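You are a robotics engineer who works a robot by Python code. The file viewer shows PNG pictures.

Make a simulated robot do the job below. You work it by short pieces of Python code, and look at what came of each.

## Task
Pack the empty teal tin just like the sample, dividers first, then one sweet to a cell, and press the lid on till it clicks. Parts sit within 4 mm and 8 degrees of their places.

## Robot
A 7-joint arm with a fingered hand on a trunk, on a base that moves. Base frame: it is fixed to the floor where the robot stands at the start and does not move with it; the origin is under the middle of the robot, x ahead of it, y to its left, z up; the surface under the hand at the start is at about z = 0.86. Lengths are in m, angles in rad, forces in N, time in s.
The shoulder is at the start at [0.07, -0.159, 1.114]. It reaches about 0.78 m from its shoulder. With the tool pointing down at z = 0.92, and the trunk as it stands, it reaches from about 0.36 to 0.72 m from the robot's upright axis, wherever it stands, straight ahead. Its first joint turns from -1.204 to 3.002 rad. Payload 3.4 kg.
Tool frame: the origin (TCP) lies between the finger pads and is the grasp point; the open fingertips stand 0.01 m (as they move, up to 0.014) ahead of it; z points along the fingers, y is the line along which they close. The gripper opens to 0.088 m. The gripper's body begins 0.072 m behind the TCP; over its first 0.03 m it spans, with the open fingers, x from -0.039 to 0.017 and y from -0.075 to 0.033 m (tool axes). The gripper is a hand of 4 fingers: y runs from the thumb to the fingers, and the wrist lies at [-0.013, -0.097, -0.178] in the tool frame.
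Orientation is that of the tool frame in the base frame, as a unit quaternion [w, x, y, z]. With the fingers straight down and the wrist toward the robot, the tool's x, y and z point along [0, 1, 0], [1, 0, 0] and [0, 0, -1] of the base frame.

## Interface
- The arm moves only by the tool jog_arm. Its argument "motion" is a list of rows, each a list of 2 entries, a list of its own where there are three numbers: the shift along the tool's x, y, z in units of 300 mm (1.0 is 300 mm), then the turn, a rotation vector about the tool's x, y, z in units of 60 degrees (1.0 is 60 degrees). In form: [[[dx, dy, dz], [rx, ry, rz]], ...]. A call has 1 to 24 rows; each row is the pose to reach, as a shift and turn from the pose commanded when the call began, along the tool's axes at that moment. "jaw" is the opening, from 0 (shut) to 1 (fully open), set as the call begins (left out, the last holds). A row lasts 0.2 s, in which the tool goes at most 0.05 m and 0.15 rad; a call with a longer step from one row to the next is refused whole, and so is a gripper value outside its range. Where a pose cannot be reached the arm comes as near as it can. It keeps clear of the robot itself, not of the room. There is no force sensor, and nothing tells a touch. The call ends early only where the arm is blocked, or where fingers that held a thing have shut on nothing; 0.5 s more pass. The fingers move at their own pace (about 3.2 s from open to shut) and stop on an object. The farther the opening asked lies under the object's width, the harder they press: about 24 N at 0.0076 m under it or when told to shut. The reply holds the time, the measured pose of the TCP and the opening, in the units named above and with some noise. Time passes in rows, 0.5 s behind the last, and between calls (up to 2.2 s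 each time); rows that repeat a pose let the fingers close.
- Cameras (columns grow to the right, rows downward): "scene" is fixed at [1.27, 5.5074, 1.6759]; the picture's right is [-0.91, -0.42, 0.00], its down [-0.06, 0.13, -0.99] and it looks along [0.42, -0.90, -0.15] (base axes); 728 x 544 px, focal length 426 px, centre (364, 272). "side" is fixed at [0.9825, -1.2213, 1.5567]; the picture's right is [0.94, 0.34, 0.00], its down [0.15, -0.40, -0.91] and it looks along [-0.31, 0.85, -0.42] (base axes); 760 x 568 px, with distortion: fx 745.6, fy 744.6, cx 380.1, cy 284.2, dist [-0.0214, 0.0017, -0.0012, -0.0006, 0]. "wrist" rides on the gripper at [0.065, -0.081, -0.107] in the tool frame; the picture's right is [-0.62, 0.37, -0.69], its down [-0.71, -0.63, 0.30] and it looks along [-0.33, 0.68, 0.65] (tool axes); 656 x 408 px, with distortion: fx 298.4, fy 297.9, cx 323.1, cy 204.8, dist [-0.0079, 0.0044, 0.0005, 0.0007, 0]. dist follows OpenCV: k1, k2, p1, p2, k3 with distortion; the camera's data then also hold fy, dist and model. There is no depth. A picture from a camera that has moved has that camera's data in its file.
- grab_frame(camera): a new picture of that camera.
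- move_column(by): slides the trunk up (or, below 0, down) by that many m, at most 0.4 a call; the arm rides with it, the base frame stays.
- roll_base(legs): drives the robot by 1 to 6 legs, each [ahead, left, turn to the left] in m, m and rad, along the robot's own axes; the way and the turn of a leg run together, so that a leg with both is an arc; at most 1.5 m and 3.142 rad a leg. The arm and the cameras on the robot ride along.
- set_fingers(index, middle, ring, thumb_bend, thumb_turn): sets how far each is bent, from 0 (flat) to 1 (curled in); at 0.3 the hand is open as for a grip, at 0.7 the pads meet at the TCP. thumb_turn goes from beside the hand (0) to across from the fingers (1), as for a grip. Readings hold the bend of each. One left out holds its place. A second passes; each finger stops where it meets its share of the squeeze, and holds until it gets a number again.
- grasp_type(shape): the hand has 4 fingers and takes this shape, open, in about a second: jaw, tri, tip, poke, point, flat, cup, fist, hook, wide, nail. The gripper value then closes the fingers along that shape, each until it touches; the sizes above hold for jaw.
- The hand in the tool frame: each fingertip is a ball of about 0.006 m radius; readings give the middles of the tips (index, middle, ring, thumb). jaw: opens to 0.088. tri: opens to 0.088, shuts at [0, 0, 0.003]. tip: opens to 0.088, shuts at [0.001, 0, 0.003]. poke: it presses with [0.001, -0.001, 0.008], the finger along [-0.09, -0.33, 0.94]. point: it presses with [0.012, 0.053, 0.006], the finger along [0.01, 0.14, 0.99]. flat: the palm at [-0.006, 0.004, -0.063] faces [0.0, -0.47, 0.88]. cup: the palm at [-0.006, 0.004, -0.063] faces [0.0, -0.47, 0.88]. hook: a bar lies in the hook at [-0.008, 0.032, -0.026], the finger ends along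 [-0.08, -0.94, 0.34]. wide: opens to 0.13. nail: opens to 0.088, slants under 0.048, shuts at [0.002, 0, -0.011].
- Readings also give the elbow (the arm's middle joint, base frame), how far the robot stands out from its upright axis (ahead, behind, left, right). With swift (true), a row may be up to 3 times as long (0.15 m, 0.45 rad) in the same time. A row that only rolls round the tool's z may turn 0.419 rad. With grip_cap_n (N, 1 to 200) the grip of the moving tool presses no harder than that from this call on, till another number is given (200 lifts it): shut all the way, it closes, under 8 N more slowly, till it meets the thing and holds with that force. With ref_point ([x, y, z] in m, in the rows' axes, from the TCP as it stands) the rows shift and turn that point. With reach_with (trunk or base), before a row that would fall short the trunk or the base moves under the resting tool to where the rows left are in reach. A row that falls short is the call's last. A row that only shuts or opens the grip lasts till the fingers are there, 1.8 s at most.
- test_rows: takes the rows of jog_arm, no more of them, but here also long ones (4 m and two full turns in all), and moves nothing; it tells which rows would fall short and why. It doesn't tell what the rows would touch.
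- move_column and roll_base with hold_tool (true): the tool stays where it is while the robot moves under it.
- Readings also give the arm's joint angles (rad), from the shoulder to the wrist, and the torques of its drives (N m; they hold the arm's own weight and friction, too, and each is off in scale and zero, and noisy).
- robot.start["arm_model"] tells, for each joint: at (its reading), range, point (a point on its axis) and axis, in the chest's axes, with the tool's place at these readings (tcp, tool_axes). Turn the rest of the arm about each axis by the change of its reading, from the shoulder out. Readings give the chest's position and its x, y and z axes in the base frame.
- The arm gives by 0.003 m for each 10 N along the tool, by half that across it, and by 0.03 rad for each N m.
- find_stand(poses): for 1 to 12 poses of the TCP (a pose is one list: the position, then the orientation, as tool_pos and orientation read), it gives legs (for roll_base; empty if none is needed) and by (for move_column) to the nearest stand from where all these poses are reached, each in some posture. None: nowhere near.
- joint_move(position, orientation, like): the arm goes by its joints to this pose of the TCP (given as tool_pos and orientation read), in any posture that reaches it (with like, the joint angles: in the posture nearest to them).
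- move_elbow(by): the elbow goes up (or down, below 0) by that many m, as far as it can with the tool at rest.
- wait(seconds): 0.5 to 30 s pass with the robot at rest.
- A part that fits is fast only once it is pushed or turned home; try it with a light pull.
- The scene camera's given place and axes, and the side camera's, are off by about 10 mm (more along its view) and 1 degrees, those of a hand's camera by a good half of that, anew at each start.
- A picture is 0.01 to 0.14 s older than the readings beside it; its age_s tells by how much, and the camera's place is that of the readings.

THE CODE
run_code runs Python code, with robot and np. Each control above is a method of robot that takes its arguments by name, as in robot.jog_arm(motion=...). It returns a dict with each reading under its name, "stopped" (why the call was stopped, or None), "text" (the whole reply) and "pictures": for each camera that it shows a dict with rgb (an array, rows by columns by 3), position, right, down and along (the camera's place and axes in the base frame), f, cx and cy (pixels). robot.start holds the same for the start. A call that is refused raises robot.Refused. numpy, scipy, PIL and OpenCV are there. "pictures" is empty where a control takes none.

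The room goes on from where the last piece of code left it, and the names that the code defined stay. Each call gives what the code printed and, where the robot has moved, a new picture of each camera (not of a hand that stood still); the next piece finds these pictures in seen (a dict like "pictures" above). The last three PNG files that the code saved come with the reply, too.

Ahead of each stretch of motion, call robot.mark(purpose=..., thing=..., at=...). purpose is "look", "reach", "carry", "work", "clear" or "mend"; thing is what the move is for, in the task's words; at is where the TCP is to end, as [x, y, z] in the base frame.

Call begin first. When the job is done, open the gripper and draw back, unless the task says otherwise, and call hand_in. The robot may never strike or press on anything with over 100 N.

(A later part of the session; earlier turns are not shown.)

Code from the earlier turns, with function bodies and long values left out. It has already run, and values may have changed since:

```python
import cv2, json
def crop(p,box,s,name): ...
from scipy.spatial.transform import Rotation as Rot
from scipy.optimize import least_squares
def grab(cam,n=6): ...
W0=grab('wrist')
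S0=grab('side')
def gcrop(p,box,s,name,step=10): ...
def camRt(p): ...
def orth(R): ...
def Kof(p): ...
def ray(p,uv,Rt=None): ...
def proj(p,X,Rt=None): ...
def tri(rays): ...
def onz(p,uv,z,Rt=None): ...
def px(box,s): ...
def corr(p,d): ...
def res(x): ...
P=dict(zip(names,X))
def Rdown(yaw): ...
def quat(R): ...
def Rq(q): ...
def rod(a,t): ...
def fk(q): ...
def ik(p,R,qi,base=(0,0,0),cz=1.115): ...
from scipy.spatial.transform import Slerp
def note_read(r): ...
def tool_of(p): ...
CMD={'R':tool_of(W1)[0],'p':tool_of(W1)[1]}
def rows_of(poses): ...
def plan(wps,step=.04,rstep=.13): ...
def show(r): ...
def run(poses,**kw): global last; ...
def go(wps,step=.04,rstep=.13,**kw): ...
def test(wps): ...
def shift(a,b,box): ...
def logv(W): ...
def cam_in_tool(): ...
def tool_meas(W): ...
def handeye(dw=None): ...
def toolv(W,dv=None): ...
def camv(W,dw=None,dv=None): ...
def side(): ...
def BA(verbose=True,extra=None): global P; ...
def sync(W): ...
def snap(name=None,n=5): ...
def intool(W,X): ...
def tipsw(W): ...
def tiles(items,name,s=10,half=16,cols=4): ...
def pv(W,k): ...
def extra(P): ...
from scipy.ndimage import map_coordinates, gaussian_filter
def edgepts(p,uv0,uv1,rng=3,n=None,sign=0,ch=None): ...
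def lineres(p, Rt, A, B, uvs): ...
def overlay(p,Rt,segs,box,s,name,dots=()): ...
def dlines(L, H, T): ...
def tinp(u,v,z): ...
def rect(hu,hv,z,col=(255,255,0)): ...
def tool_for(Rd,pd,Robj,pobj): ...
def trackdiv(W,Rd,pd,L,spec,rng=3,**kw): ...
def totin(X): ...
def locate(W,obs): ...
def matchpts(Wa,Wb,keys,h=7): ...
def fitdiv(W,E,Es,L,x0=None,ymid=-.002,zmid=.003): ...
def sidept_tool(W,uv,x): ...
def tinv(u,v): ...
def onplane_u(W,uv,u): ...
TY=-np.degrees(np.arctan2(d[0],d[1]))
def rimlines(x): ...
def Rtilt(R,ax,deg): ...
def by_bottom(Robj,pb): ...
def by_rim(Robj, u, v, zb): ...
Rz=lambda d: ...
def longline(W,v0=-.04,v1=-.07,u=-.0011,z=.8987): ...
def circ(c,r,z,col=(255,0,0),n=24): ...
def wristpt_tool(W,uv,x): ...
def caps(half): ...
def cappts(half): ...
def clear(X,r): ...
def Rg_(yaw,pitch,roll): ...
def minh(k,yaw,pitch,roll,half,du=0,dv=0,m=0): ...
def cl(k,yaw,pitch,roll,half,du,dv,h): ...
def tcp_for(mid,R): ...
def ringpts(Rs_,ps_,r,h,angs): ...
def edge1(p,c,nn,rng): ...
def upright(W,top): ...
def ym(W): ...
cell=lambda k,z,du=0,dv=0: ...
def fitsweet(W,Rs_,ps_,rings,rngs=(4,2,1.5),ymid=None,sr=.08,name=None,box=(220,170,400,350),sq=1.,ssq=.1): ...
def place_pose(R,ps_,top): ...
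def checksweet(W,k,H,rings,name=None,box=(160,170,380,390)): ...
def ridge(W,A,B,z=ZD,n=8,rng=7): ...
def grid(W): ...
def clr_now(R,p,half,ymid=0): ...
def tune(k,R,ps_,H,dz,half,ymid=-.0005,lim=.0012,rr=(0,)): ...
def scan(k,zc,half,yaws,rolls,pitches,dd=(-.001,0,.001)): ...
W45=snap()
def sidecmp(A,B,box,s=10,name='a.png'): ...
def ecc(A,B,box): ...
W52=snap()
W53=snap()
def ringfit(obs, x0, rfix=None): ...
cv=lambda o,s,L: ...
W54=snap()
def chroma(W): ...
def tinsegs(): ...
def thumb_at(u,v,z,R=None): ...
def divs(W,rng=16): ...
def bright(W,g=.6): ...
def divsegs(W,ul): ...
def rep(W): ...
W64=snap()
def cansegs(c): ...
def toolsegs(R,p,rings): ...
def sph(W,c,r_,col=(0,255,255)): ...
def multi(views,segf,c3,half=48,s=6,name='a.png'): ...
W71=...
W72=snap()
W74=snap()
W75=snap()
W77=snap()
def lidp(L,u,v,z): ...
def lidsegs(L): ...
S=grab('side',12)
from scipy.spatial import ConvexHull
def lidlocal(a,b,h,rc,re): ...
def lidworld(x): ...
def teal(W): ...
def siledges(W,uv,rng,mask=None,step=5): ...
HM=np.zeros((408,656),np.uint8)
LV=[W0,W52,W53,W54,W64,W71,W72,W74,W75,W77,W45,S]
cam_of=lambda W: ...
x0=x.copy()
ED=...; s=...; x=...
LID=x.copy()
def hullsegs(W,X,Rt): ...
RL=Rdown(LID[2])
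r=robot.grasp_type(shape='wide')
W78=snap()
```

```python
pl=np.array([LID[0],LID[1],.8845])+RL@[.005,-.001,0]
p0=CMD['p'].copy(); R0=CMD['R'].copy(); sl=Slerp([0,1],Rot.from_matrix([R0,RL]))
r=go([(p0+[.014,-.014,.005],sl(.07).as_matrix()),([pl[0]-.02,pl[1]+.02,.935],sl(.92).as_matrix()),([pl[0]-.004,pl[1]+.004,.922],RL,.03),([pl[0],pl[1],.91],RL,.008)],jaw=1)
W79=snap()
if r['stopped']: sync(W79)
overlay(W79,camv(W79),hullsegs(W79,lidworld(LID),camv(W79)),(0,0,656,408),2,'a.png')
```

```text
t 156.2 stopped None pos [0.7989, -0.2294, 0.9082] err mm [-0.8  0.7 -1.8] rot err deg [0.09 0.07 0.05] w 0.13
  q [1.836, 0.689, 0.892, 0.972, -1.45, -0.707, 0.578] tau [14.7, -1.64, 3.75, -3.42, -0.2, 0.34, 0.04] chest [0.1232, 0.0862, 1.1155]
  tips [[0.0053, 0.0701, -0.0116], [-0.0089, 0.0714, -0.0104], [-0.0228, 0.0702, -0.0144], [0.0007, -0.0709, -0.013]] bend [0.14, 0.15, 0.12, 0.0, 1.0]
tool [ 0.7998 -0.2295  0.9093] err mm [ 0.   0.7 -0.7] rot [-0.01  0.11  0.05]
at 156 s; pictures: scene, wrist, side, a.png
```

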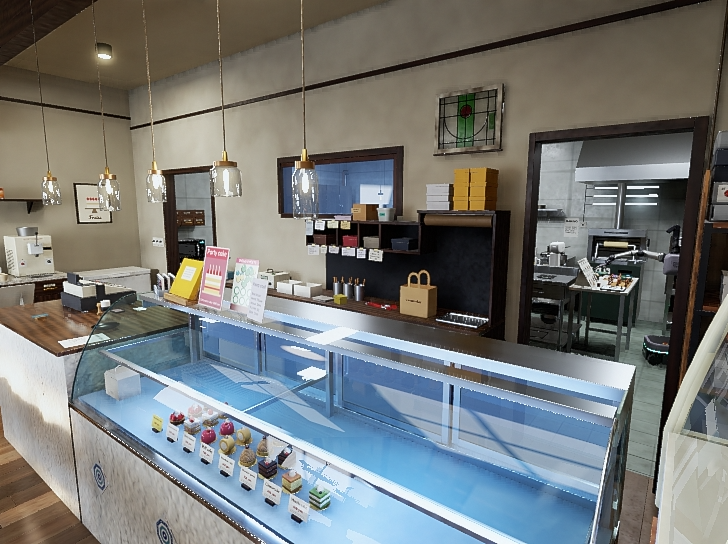

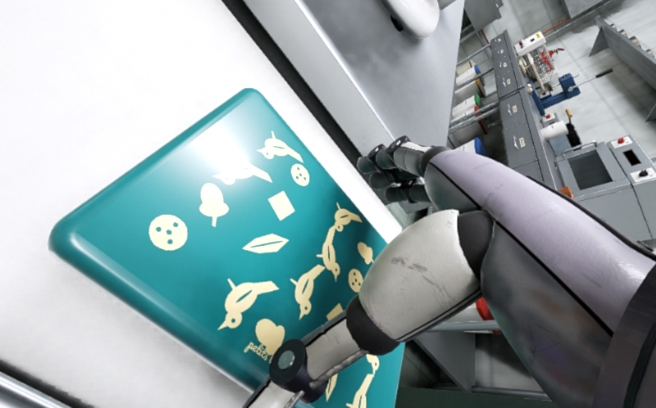

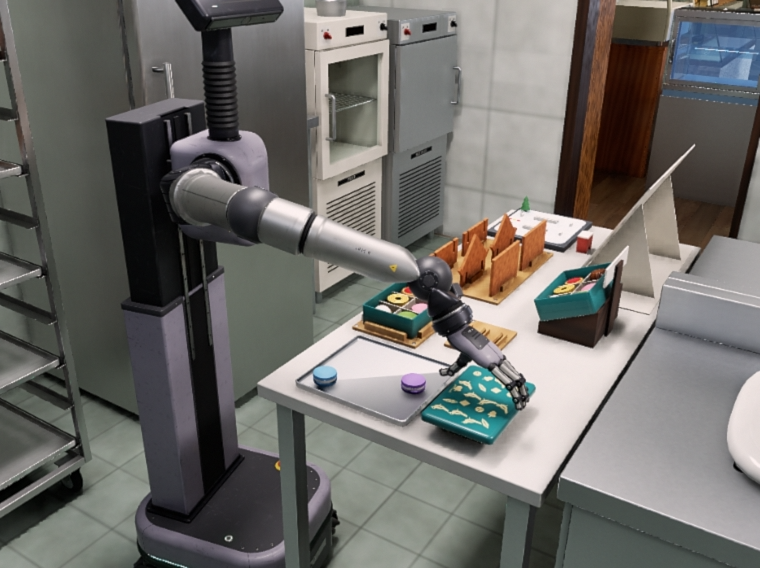

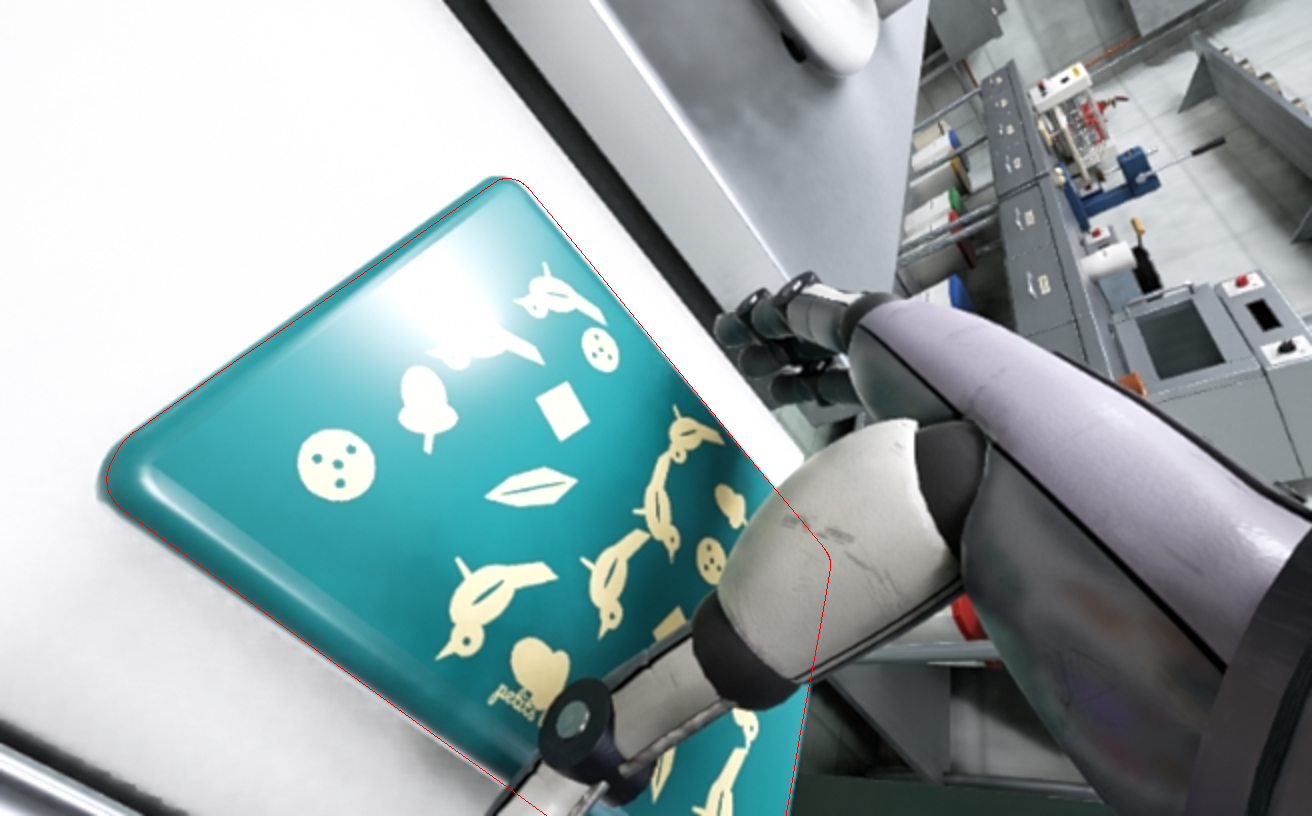

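```python
S=grab('side',12)
Rt_,p_t=toolv(W79)
tp=np.array(W79['read']['fingertips'])@Rt_.T+p_t
sg=[(t,t-[0,0,.012],(0,255,255)) for t in tp]+[(tp[0],tp[3],(255,255,0))]
overlay(S,side(),sg,(425,320,545,420),10,'a.png')
overlay(bright(W79),camv(W79),sg,(220,120,460,408),4,'b.png')
```

```text
at 156 s; pictures: a.png, b.png
```

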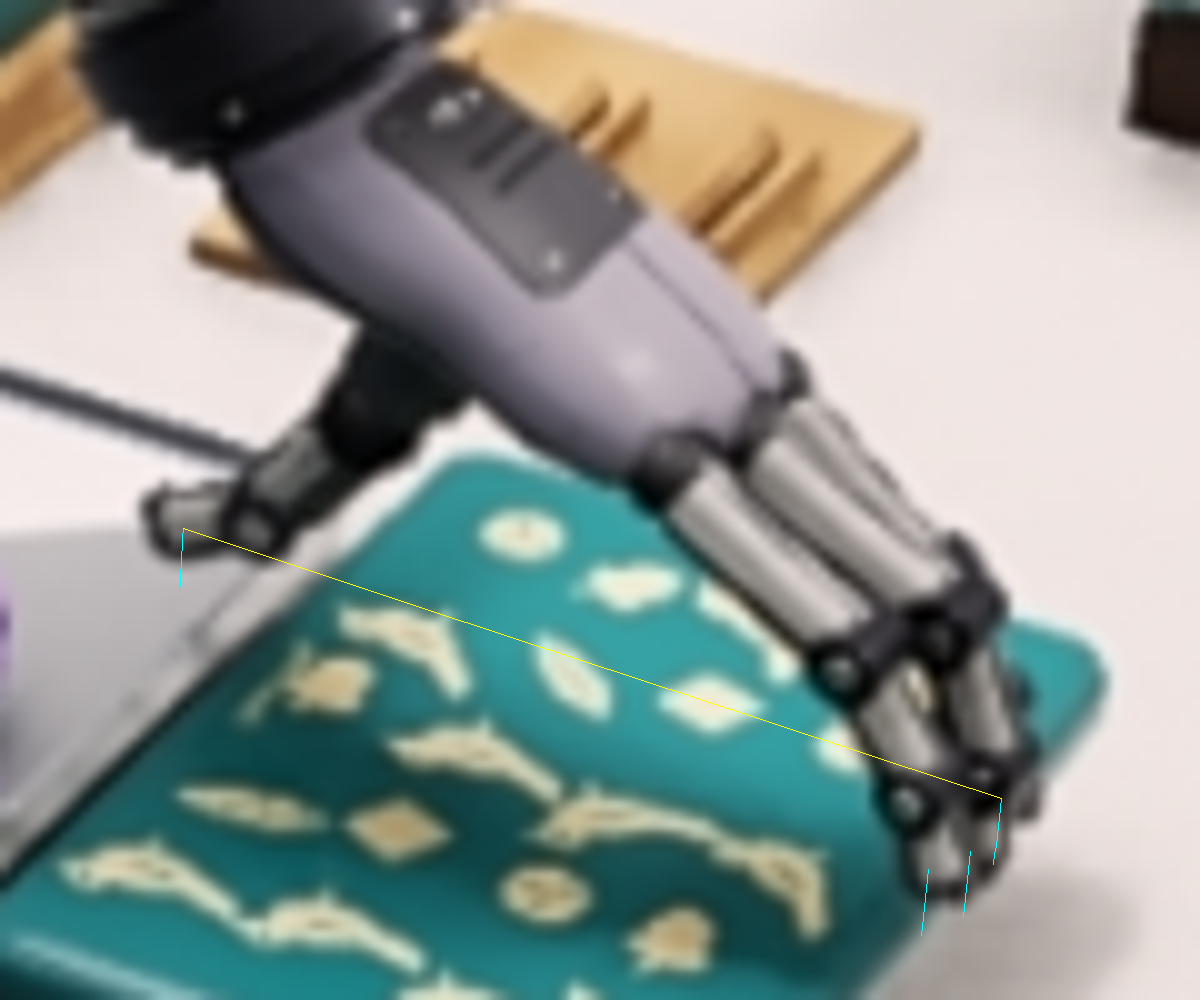

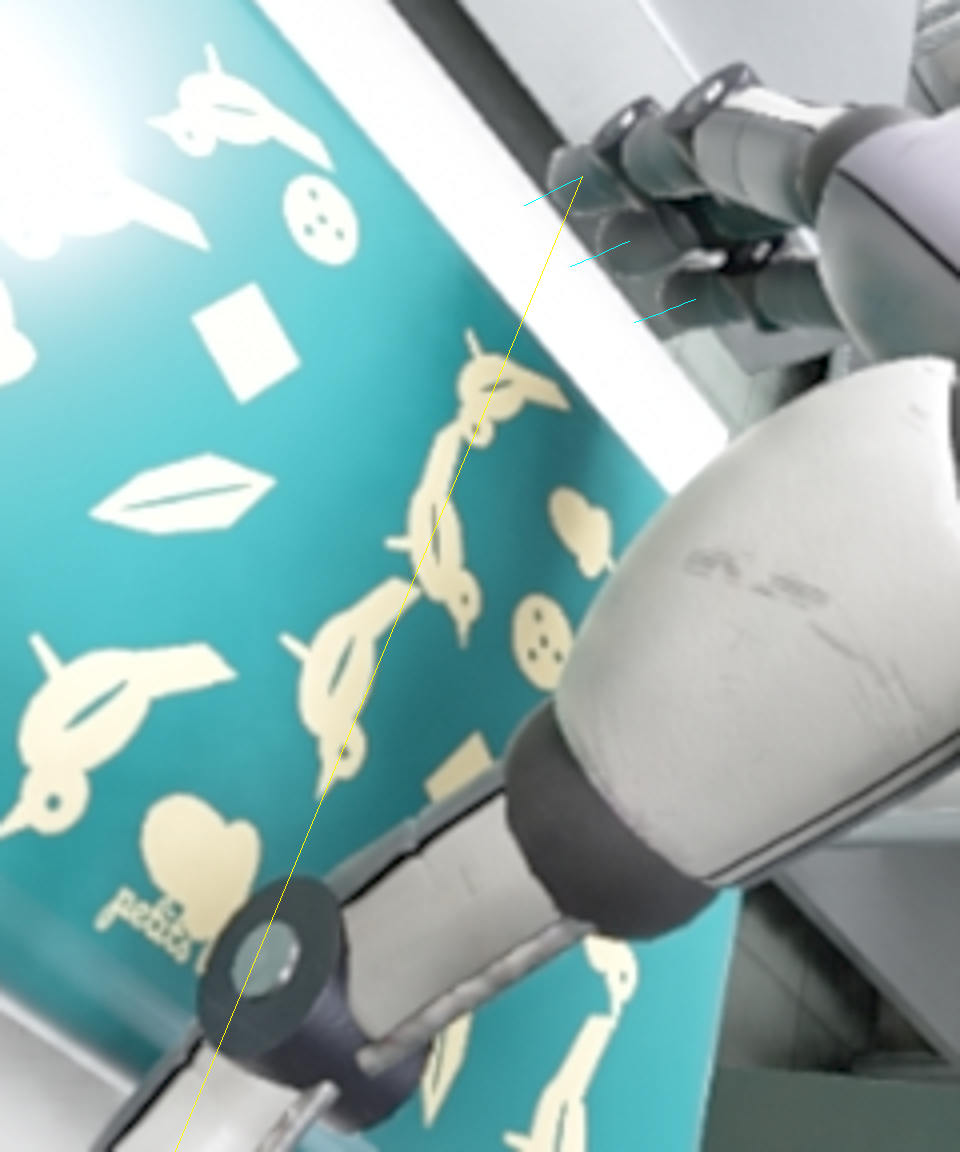

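```python
def onx(W,uv,x):
    o,v=ray(W,uv,handeye()); return np.round((o+v*(x-o[0])/v[0])*1000,1)
f_=lambda X,Y:(220+X/4-.5,120+Y/4-.5)
print('thumb ip',onx(W79,f_(266,958),.0075),'mcp',onx(W79,f_(610,820),.004))
print('index dip',onx(W79,f_(622,122),.0115),'pip',onx(W79,f_(708,92),.012))
print(W0['read'].get('fingertips'),W0['read'].get('bend'))
gcrop(bright(W0),(220,120,460,408),4,'b.png')
c=proj(S0,np.array([W0['read']['tool_pos']]),side())[0].astype(int); print(c)
gcrop(bright(S0),(c[0]-60,c[1]-70,c[0]+50,c[1]+25),10,'a.png')
```

```text
thumb ip [  7.5 -54.8 -23. ] mcp [  4.  -42.1 -49.9]
index dip [ 11.5  66.6 -24.5] pip [ 12.   60.  -40.8]
[[0.0048, 0.0497, 0.0022], [-0.0088, 0.0498, 0.0031], [-0.0227, 0.0502, -0.0003], [0.0001, -0.0501, 0.0008]] [0.3, 0.3, 0.3, 0.3, 0.97]
[370 173]
at 156 s; pictures: b.png, a.png
```

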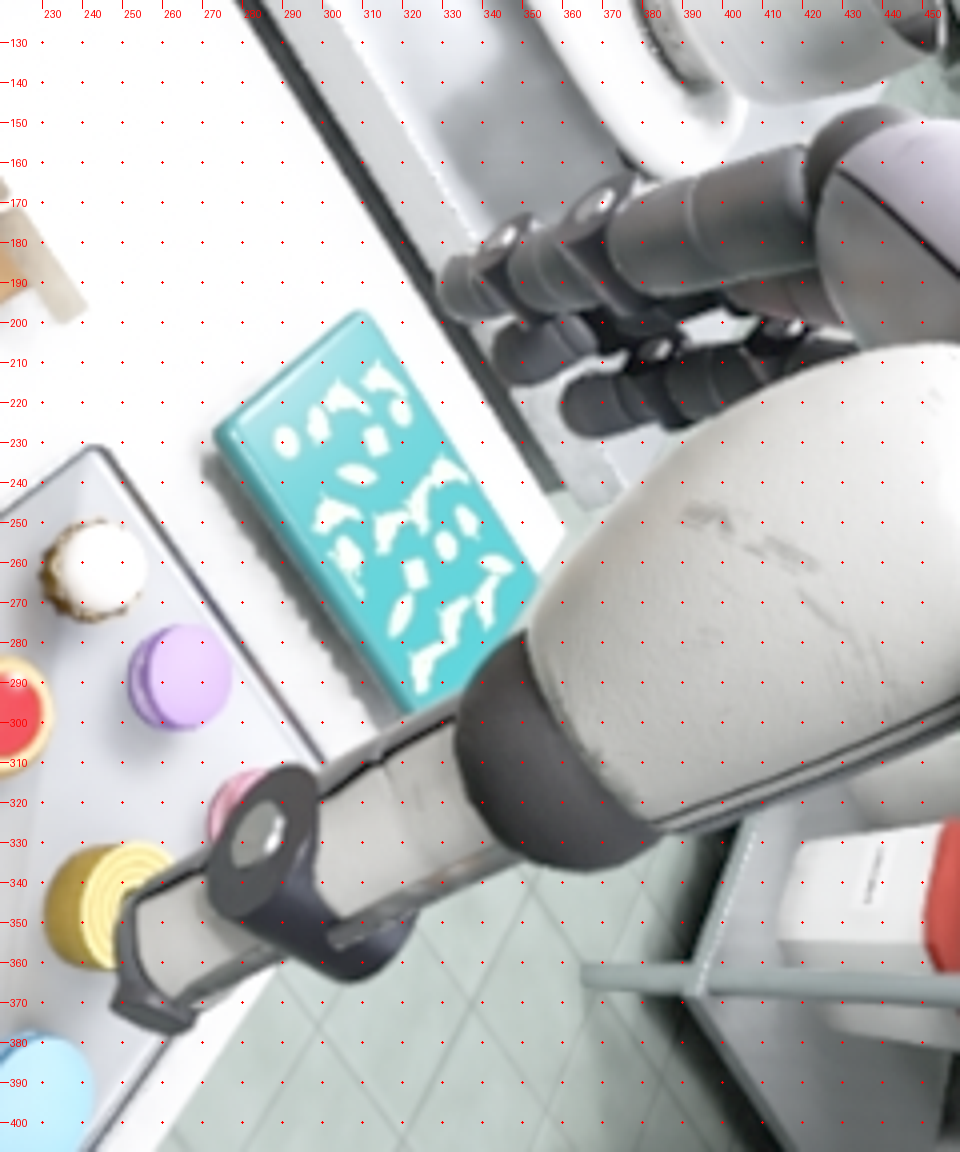

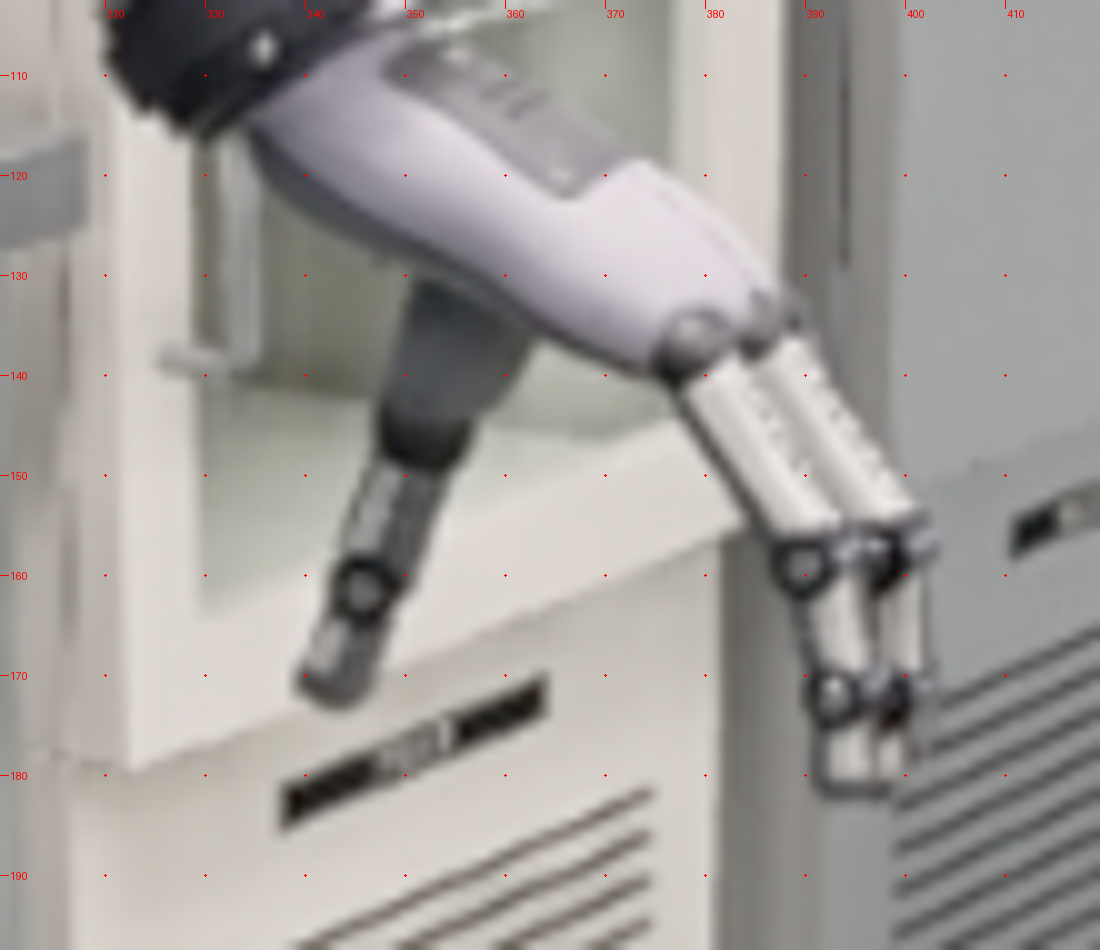

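```python
print('open: thumb ip',onx(W0,(283.5,328.5),.0075),'dip',onx(W0,(346,179),.0115),'pip',onx(W0,(368.5,170),.012))
RL2=Rg_(LID[2],6,0)
p1=np.array([LID[0],LID[1],.917])+RL@[.005,-.012,0]
r=go([(p1,RL2)],rstep=.06)
r=robot.set_fingers(index=0.02,middle=0.02,ring=0.0,thumb_bend=.1,thumb_turn=1); last=r; show(r)
W80=snap()
gcrop(bright(W80),(220,100,460,408),3,'b.png')
gcrop(bright(W80['side']),(415,320,545,420),9,'a.png')
```

```text
open: thumb ip [  7.5 -44.  -13.9] dip [ 11.5  46.  -10.3] pip [ 12.   42.5 -27.7]
t 157.1 stopped None pos [0.7898, -0.2289, 0.9172] err mm [ 0.8 -1.3  0.2] rot err deg [ 0.16 -0.22  0.09] w 0.13
  q [1.829, 0.663, 0.932, 0.892, -1.34, -0.84, 0.457] tau [13.96, -2.45, 4.01, -3.61, 0.03, 0.31, -0.02] chest [0.1232, 0.0861, 1.1155]
  tips [[0.0053, 0.0701, -0.0116], [-0.0089, 0.0714, -0.0104], [-0.0228, 0.0702, -0.0144], [0.0007, -0.0709, -0.013]] bend [0.14, 0.15, 0.12, 0.0, 1.0]
t 158.5 stopped None pos [0.7898, -0.2286, 0.917] err mm [ 0.8 -1.   0. ] rot err deg [ 0.01 -0.04  0.03] w 0.1275
  q [1.829, 0.663, 0.932, 0.89, -1.34, -0.841, 0.457] tau [14.54, -1.79, 3.67, -3.35, -0.06, 0.38, -0.02] chest [0.1232, 0.0862, 1.1155]
  tips [[0.0088, 0.076, -0.0164], [-0.0089, 0.0678, -0.008], [-0.0256, 0.0686, -0.0112], [0.0036, -0.0659, -0.0056]] bend [0.06, 0.18, 0.13, 0.1, 1.0]
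tool [ 0.79   -0.228   0.9184] err mm [ 1.  -0.5  1.4] rot [-0.03 -0.1   0.02]
at 159 s; pictures: scene, wrist, side, b.png, a.png
```

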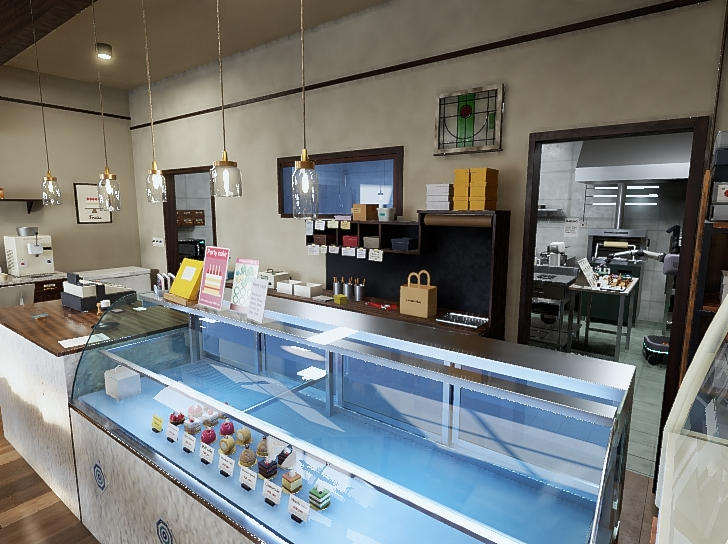

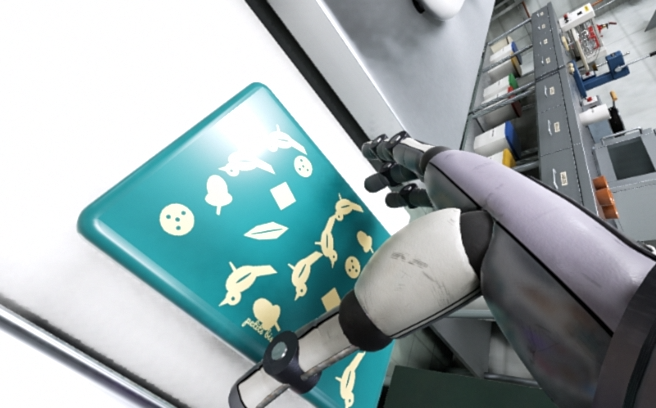

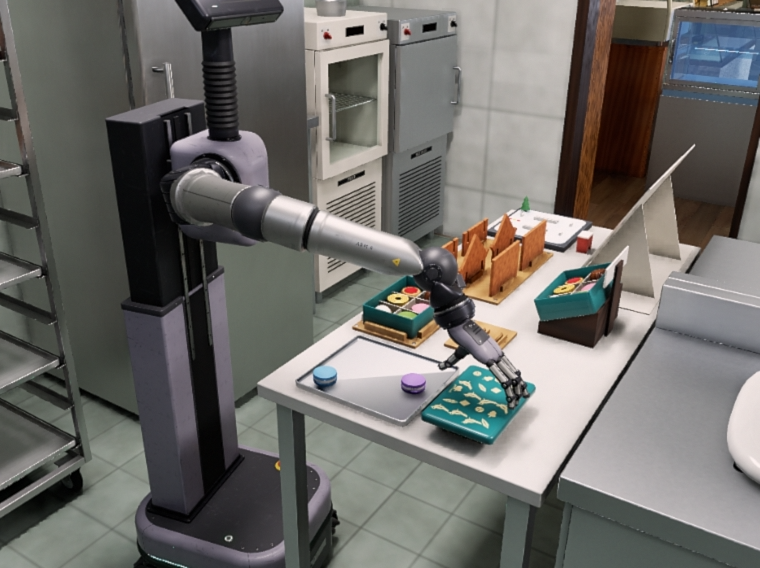

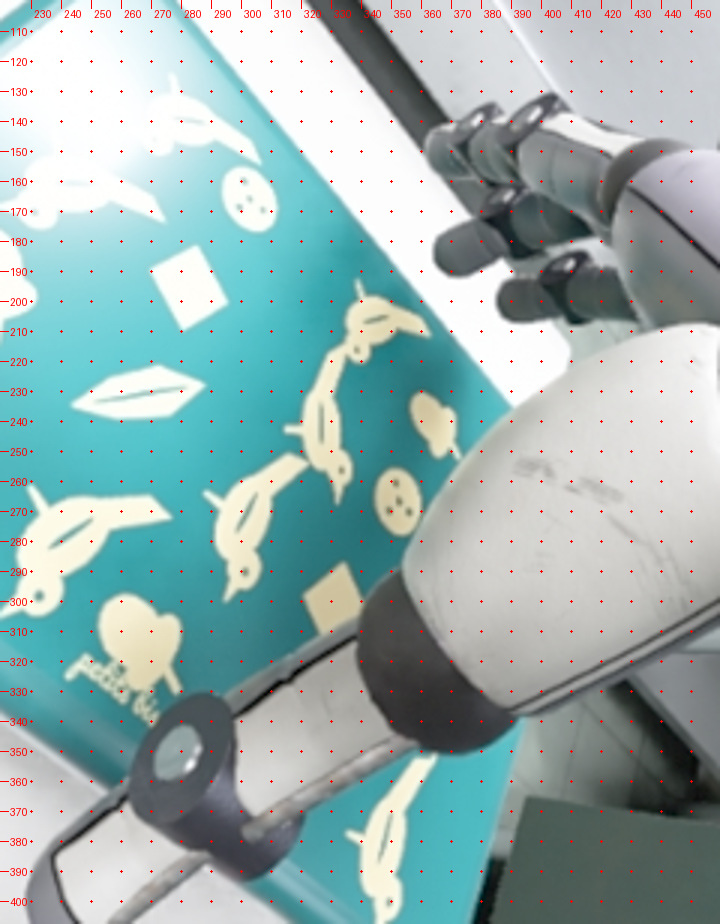

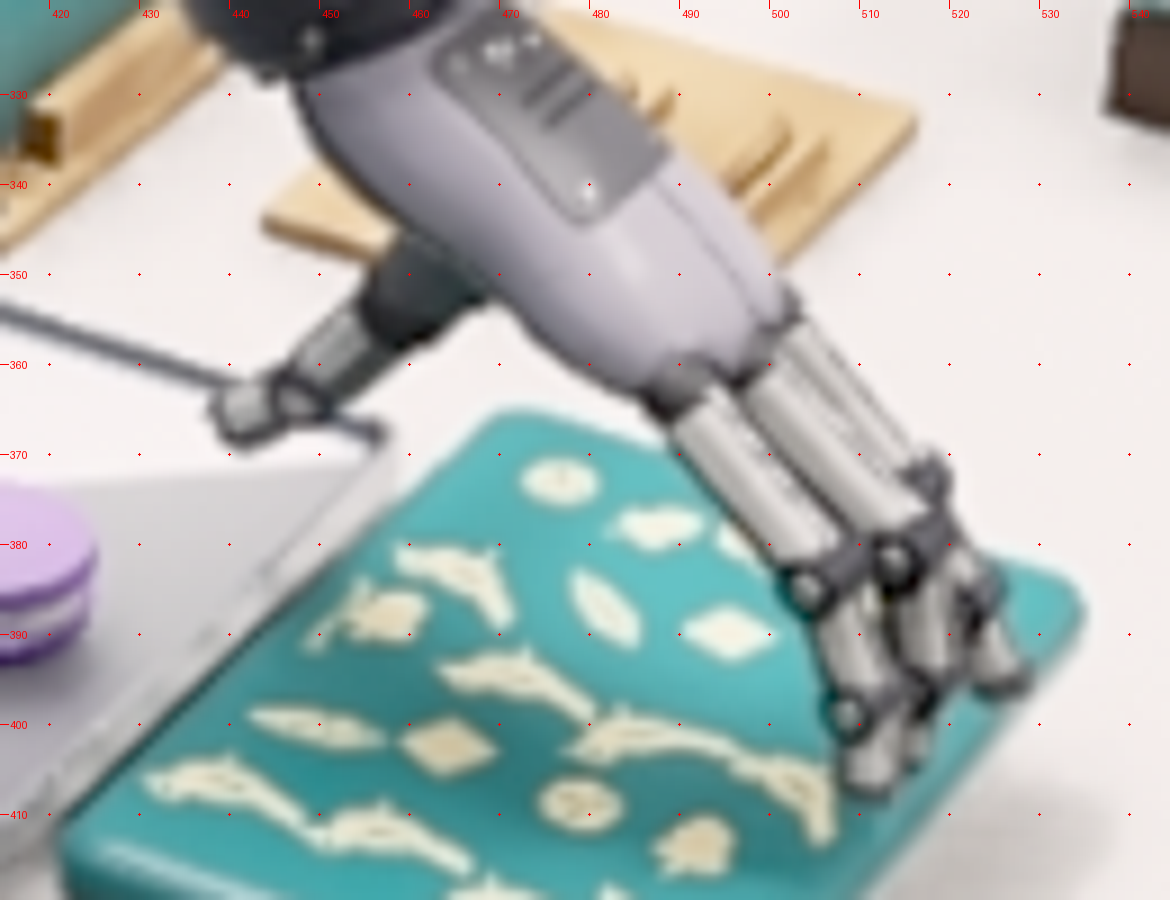

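```python
r=robot.wait(seconds=.6); last=r; show(r)
W81=snap()
gcrop(bright(W81),(220,100,460,408),3,'b.png')
gcrop(bright(W81['side']),(415,320,545,420),9,'a.png')
```

```text
t 159.1 stopped None pos [0.7898, -0.2286, 0.917] err mm [ 0.8 -1.   0. ] rot err deg [ 0.01 -0.04  0.03] w 0.1261
  q [1.829, 0.663, 0.932, 0.89, -1.34, -0.841, 0.457] tau [14.58, -2.03, 3.8, -3.48, -0.04, 0.38, 0.01] chest [0.1232, 0.0862, 1.1155]
  tips [[0.0088, 0.076, -0.0164], [-0.0088, 0.0659, -0.0071], [-0.0256, 0.0686, -0.0112], [0.0036, -0.0647, -0.0048]] bend [0.06, 0.19, 0.13, 0.12, 0.95]
tool [ 0.79   -0.228   0.9184] err mm [ 1.  -0.5  1.4] rot [-0.03 -0.11  0.01]
at 159 s; pictures: scene, wrist, side, b.png, a.png
```

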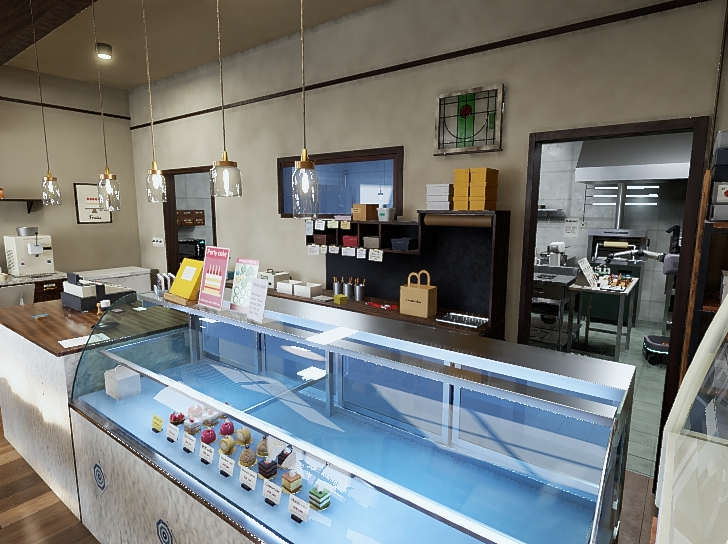

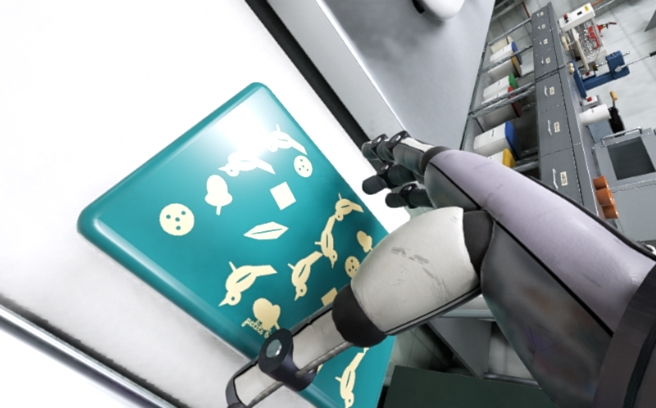

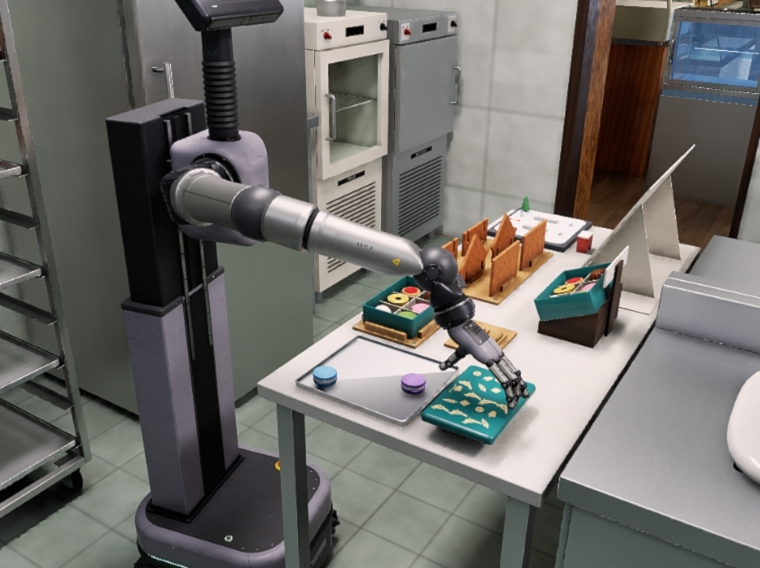

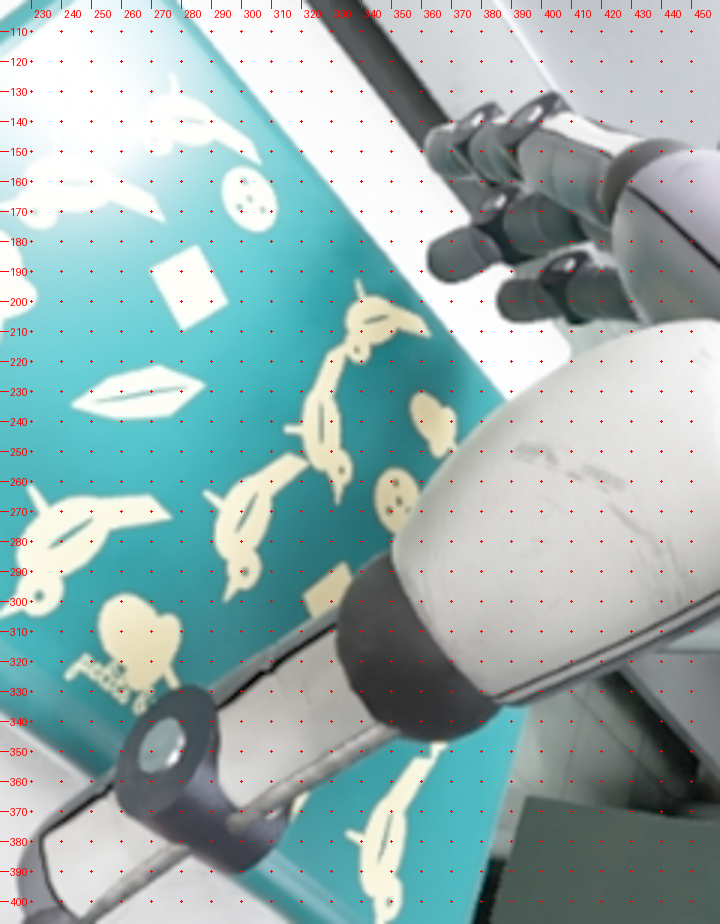

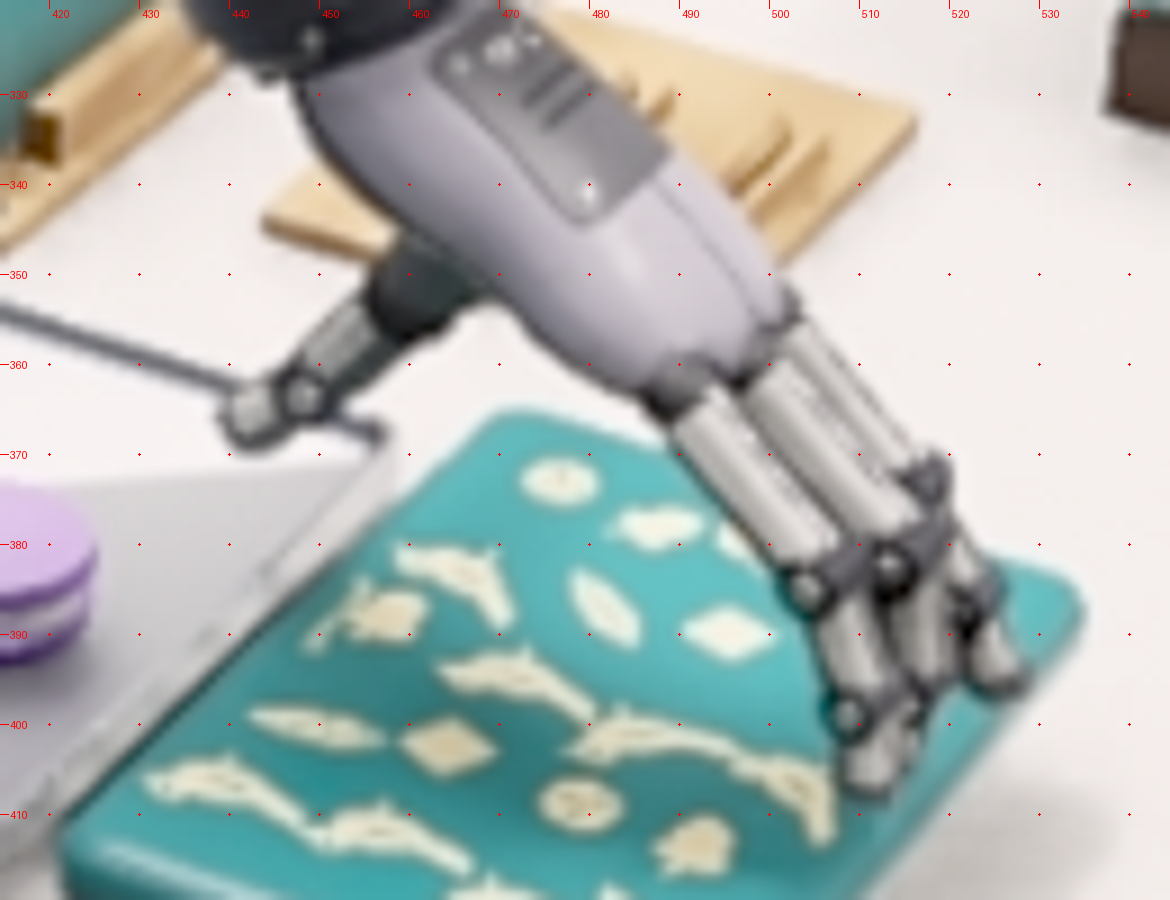

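```python
p1=np.array([LID[0],LID[1],.913])+RL@[.005,-.011,0]
r=go([(p1,RL2)],grip_cap_n=14)
r=robot.set_fingers(index=0.0,middle=0.04,ring=0.0,thumb_bend=.17,thumb_turn=1); last=r; show(r)
W82=snap()
gcrop(bright(W82),(220,100,460,408),3,'b.png')
gcrop(bright(W82['side']),(415,320,545,420),9,'a.png')
```

```text
t 160.0 stopped None pos [0.7925, -0.2279, 0.9138] err mm [ 2.5 -0.1  0.8] rot err deg [ 0.01 -0.04  0.03] w 0.1273
  q [1.82, 0.66, 0.929, 0.89, -1.34, -0.833, 0.461] tau [14.33, -2.45, 3.78, -3.24, -0.04, 0.4, 0.03] chest [0.1232, 0.0862, 1.1155]
  tips [[0.0085, 0.0784, -0.0184], [-0.0086, 0.0707, -0.0053], [-0.026, 0.0745, -0.0135], [0.0009, -0.0626, -0.0049]] bend [0.01, 0.16, 0.09, 0.15, 1.0]
t 161.4 stopped None pos [0.7926, -0.2278, 0.9139] err mm [ 2.6 -0.   0.9] rot err deg [ 0.01 -0.04  0.03] w 0.1264
  q [1.822, 0.66, 0.929, 0.89, -1.34, -0.833, 0.461] tau [14.47, -1.87, 3.78, -3.54, -0.05, 0.38, 0.0] chest [0.1232, 0.0862, 1.1155]
  tips [[0.0091, 0.0805, -0.02], [-0.0089, 0.081, -0.0092], [-0.0266, 0.0823, -0.0196], [0.0009, -0.0593, -0.0028]] bend [0.0, 0.08, 0.0, 0.22, 1.0]
tool [ 0.7915 -0.2268  0.9139] err mm [1.5 1.  0.9] rot [-0.05 -0.09  0.06]
at 161 s; pictures: scene, wrist, side, b.png, a.png
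```

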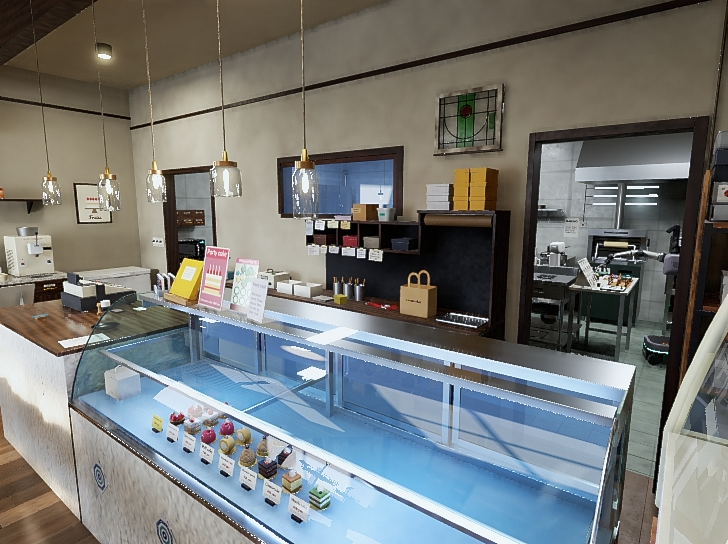

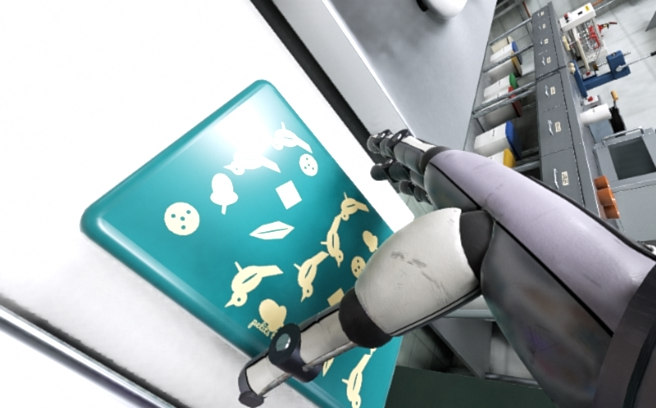

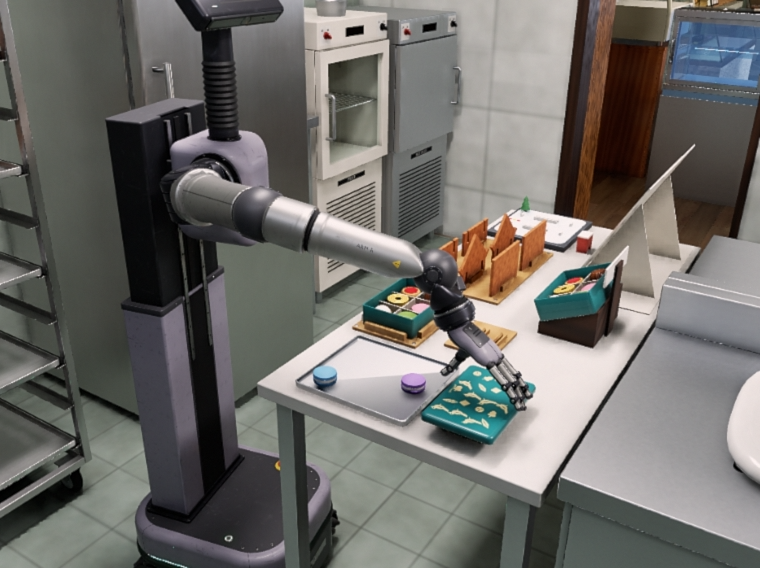

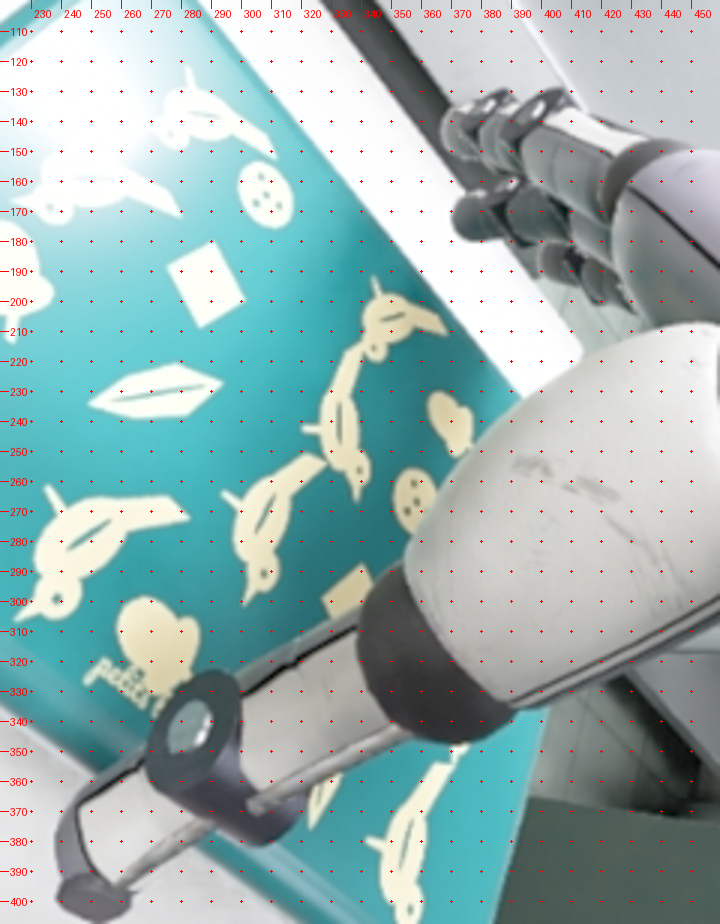

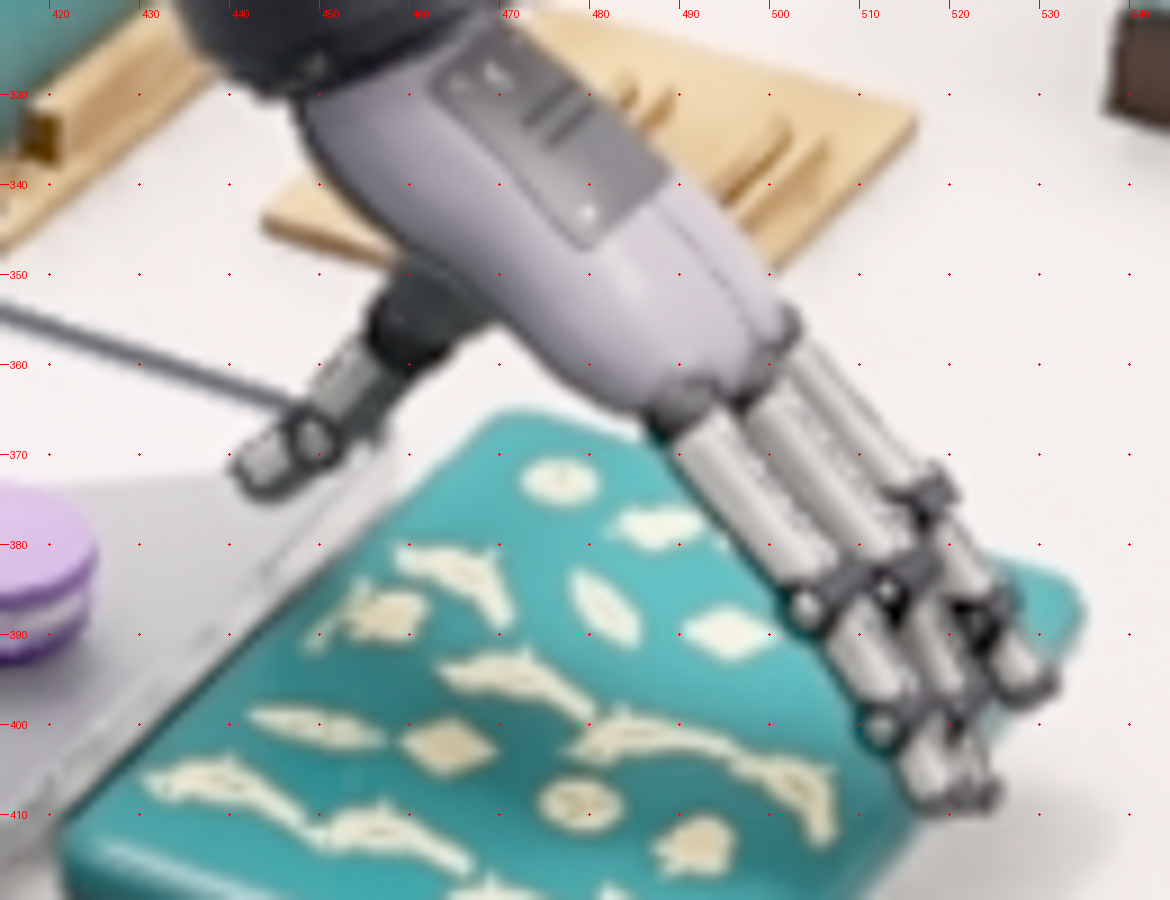

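```python
print('thumb ip',onx(W82,(281.5,342),.008),'dip',onx(W82,(384.5,132.5),.0145),'pip',onx(W82,(399,135),.014))
def handmask(W):
    T=teal(W); a=W['rgb'].astype(float); m=np.zeros((408,656),np.uint8)
    cv2.fillPoly(m,[np.array([(362,122),(420,118),(656,240),(656,408),(490,408),(460,330),(395,362),(340,385),(318,408),(228,408),(228,375),(268,318),(330,285),(385,222),(412,212),(368,190)])],1); return m
LV=[W0,W52,W53,W64,W71,W72,W74,W77,W79,W82,W77['side']]
MK=[HM]*8+[handmask(W79)]*2+[None]
x=LID.copy(); x0=x.copy(); DV=np.zeros((len(LV),6))
def camd(W,d):
    if 'read' in W: return camv(W,None,W.get('dv',np.zeros(6))+d)
    R,t=side(); return Rot.from_rotvec(d[:3]*.4).as_matrix()@R,t
for rng in (5,3,2,1.5):
    ED=[siledges(W,proj(W,lidworld(x),camd(W,d)),rng,m) for W,d,m in zip(LV,DV,MK)]
    def f(y):
        X=lidworld(y[:9]); out=[]; D=y[9:].reshape(-1,6)
        for W,(E,N),d in zip(LV,ED,D):
            uv=proj(W,X,camd(W,d)); out.append(((E*N).sum(1)-(N@uv.T).max(1))/.4)
        return np.r_[np.concatenate(out),(y[:9]-x0)/[.01,.01,3,.005,.005,.0003,.004,.002,.002],(D/[.0015,.0015,.0015,.0005,.0005,.0005]).ravel()]
    s=least_squares(f,np.r_[x,DV.ravel()],x_scale=np.r_[.001,.001,.5,[.001]*6,[.001]*6*len(LV)],loss='soft_l1',f_scale=1.5,max_nfev=25); x=s.x[:9]; DV=s.x[9:].reshape(-1,6)
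    print(np.round(x*[1000,1000,1,1000,1000,1000,1000,1000,1000],2),[len(e[0]) for e in ED],np.round(np.median(np.abs(s.fun))*.4,2))
print(np.round(DV[-3:]*1000,1))
LID=x.copy(); W79['dv']=DV[8].copy(); W82['dv']=DV[9].copy()
overlay(W82,camv(W82),hullsegs(W82,lidworld(LID),camv(W82)),(60,60,440,408),3,'a.png',ED[9][0])
```

```text
thumb ip [  8.  -49.4 -17.3] dip [ 14.5  77.7 -30.3] pip [ 14.  63. -43.]
[ 798.97 -235.19  -13.26   59.41   88.24  903.78  890.15    7.05    5.23] [16, 29, 30, 16, 48, 39, 29, 34, 140, 136, 49] 0.36
[ 799.08 -235.37  -12.72   59.26   87.97  903.55  890.26    6.      5.12] [18, 32, 32, 18, 47, 39, 31, 35, 143, 135, 59] 0.29
[ 799.39 -235.5   -12.97   59.74   88.3   903.7   890.24    7.06    5.55] [25, 33, 33, 20, 49, 39, 33, 35, 144, 137, 60] 0.2
[ 799.46 -235.49  -12.54   59.6    88.27  903.47  890.24    6.35    5.35] [29, 32, 32, 19, 49, 40, 34, 38, 145, 137, 56] 0.21
[[ 0.9 -3.7  4.6 -0.3 -0.2  0.1]
 [ 1.  -5.5  2.1 -1.2 -0.3 -0.5]
 [-2.2 -6.6 -1.3  0.   0.   0. ]]
at 161 s; pictures: a.png
```

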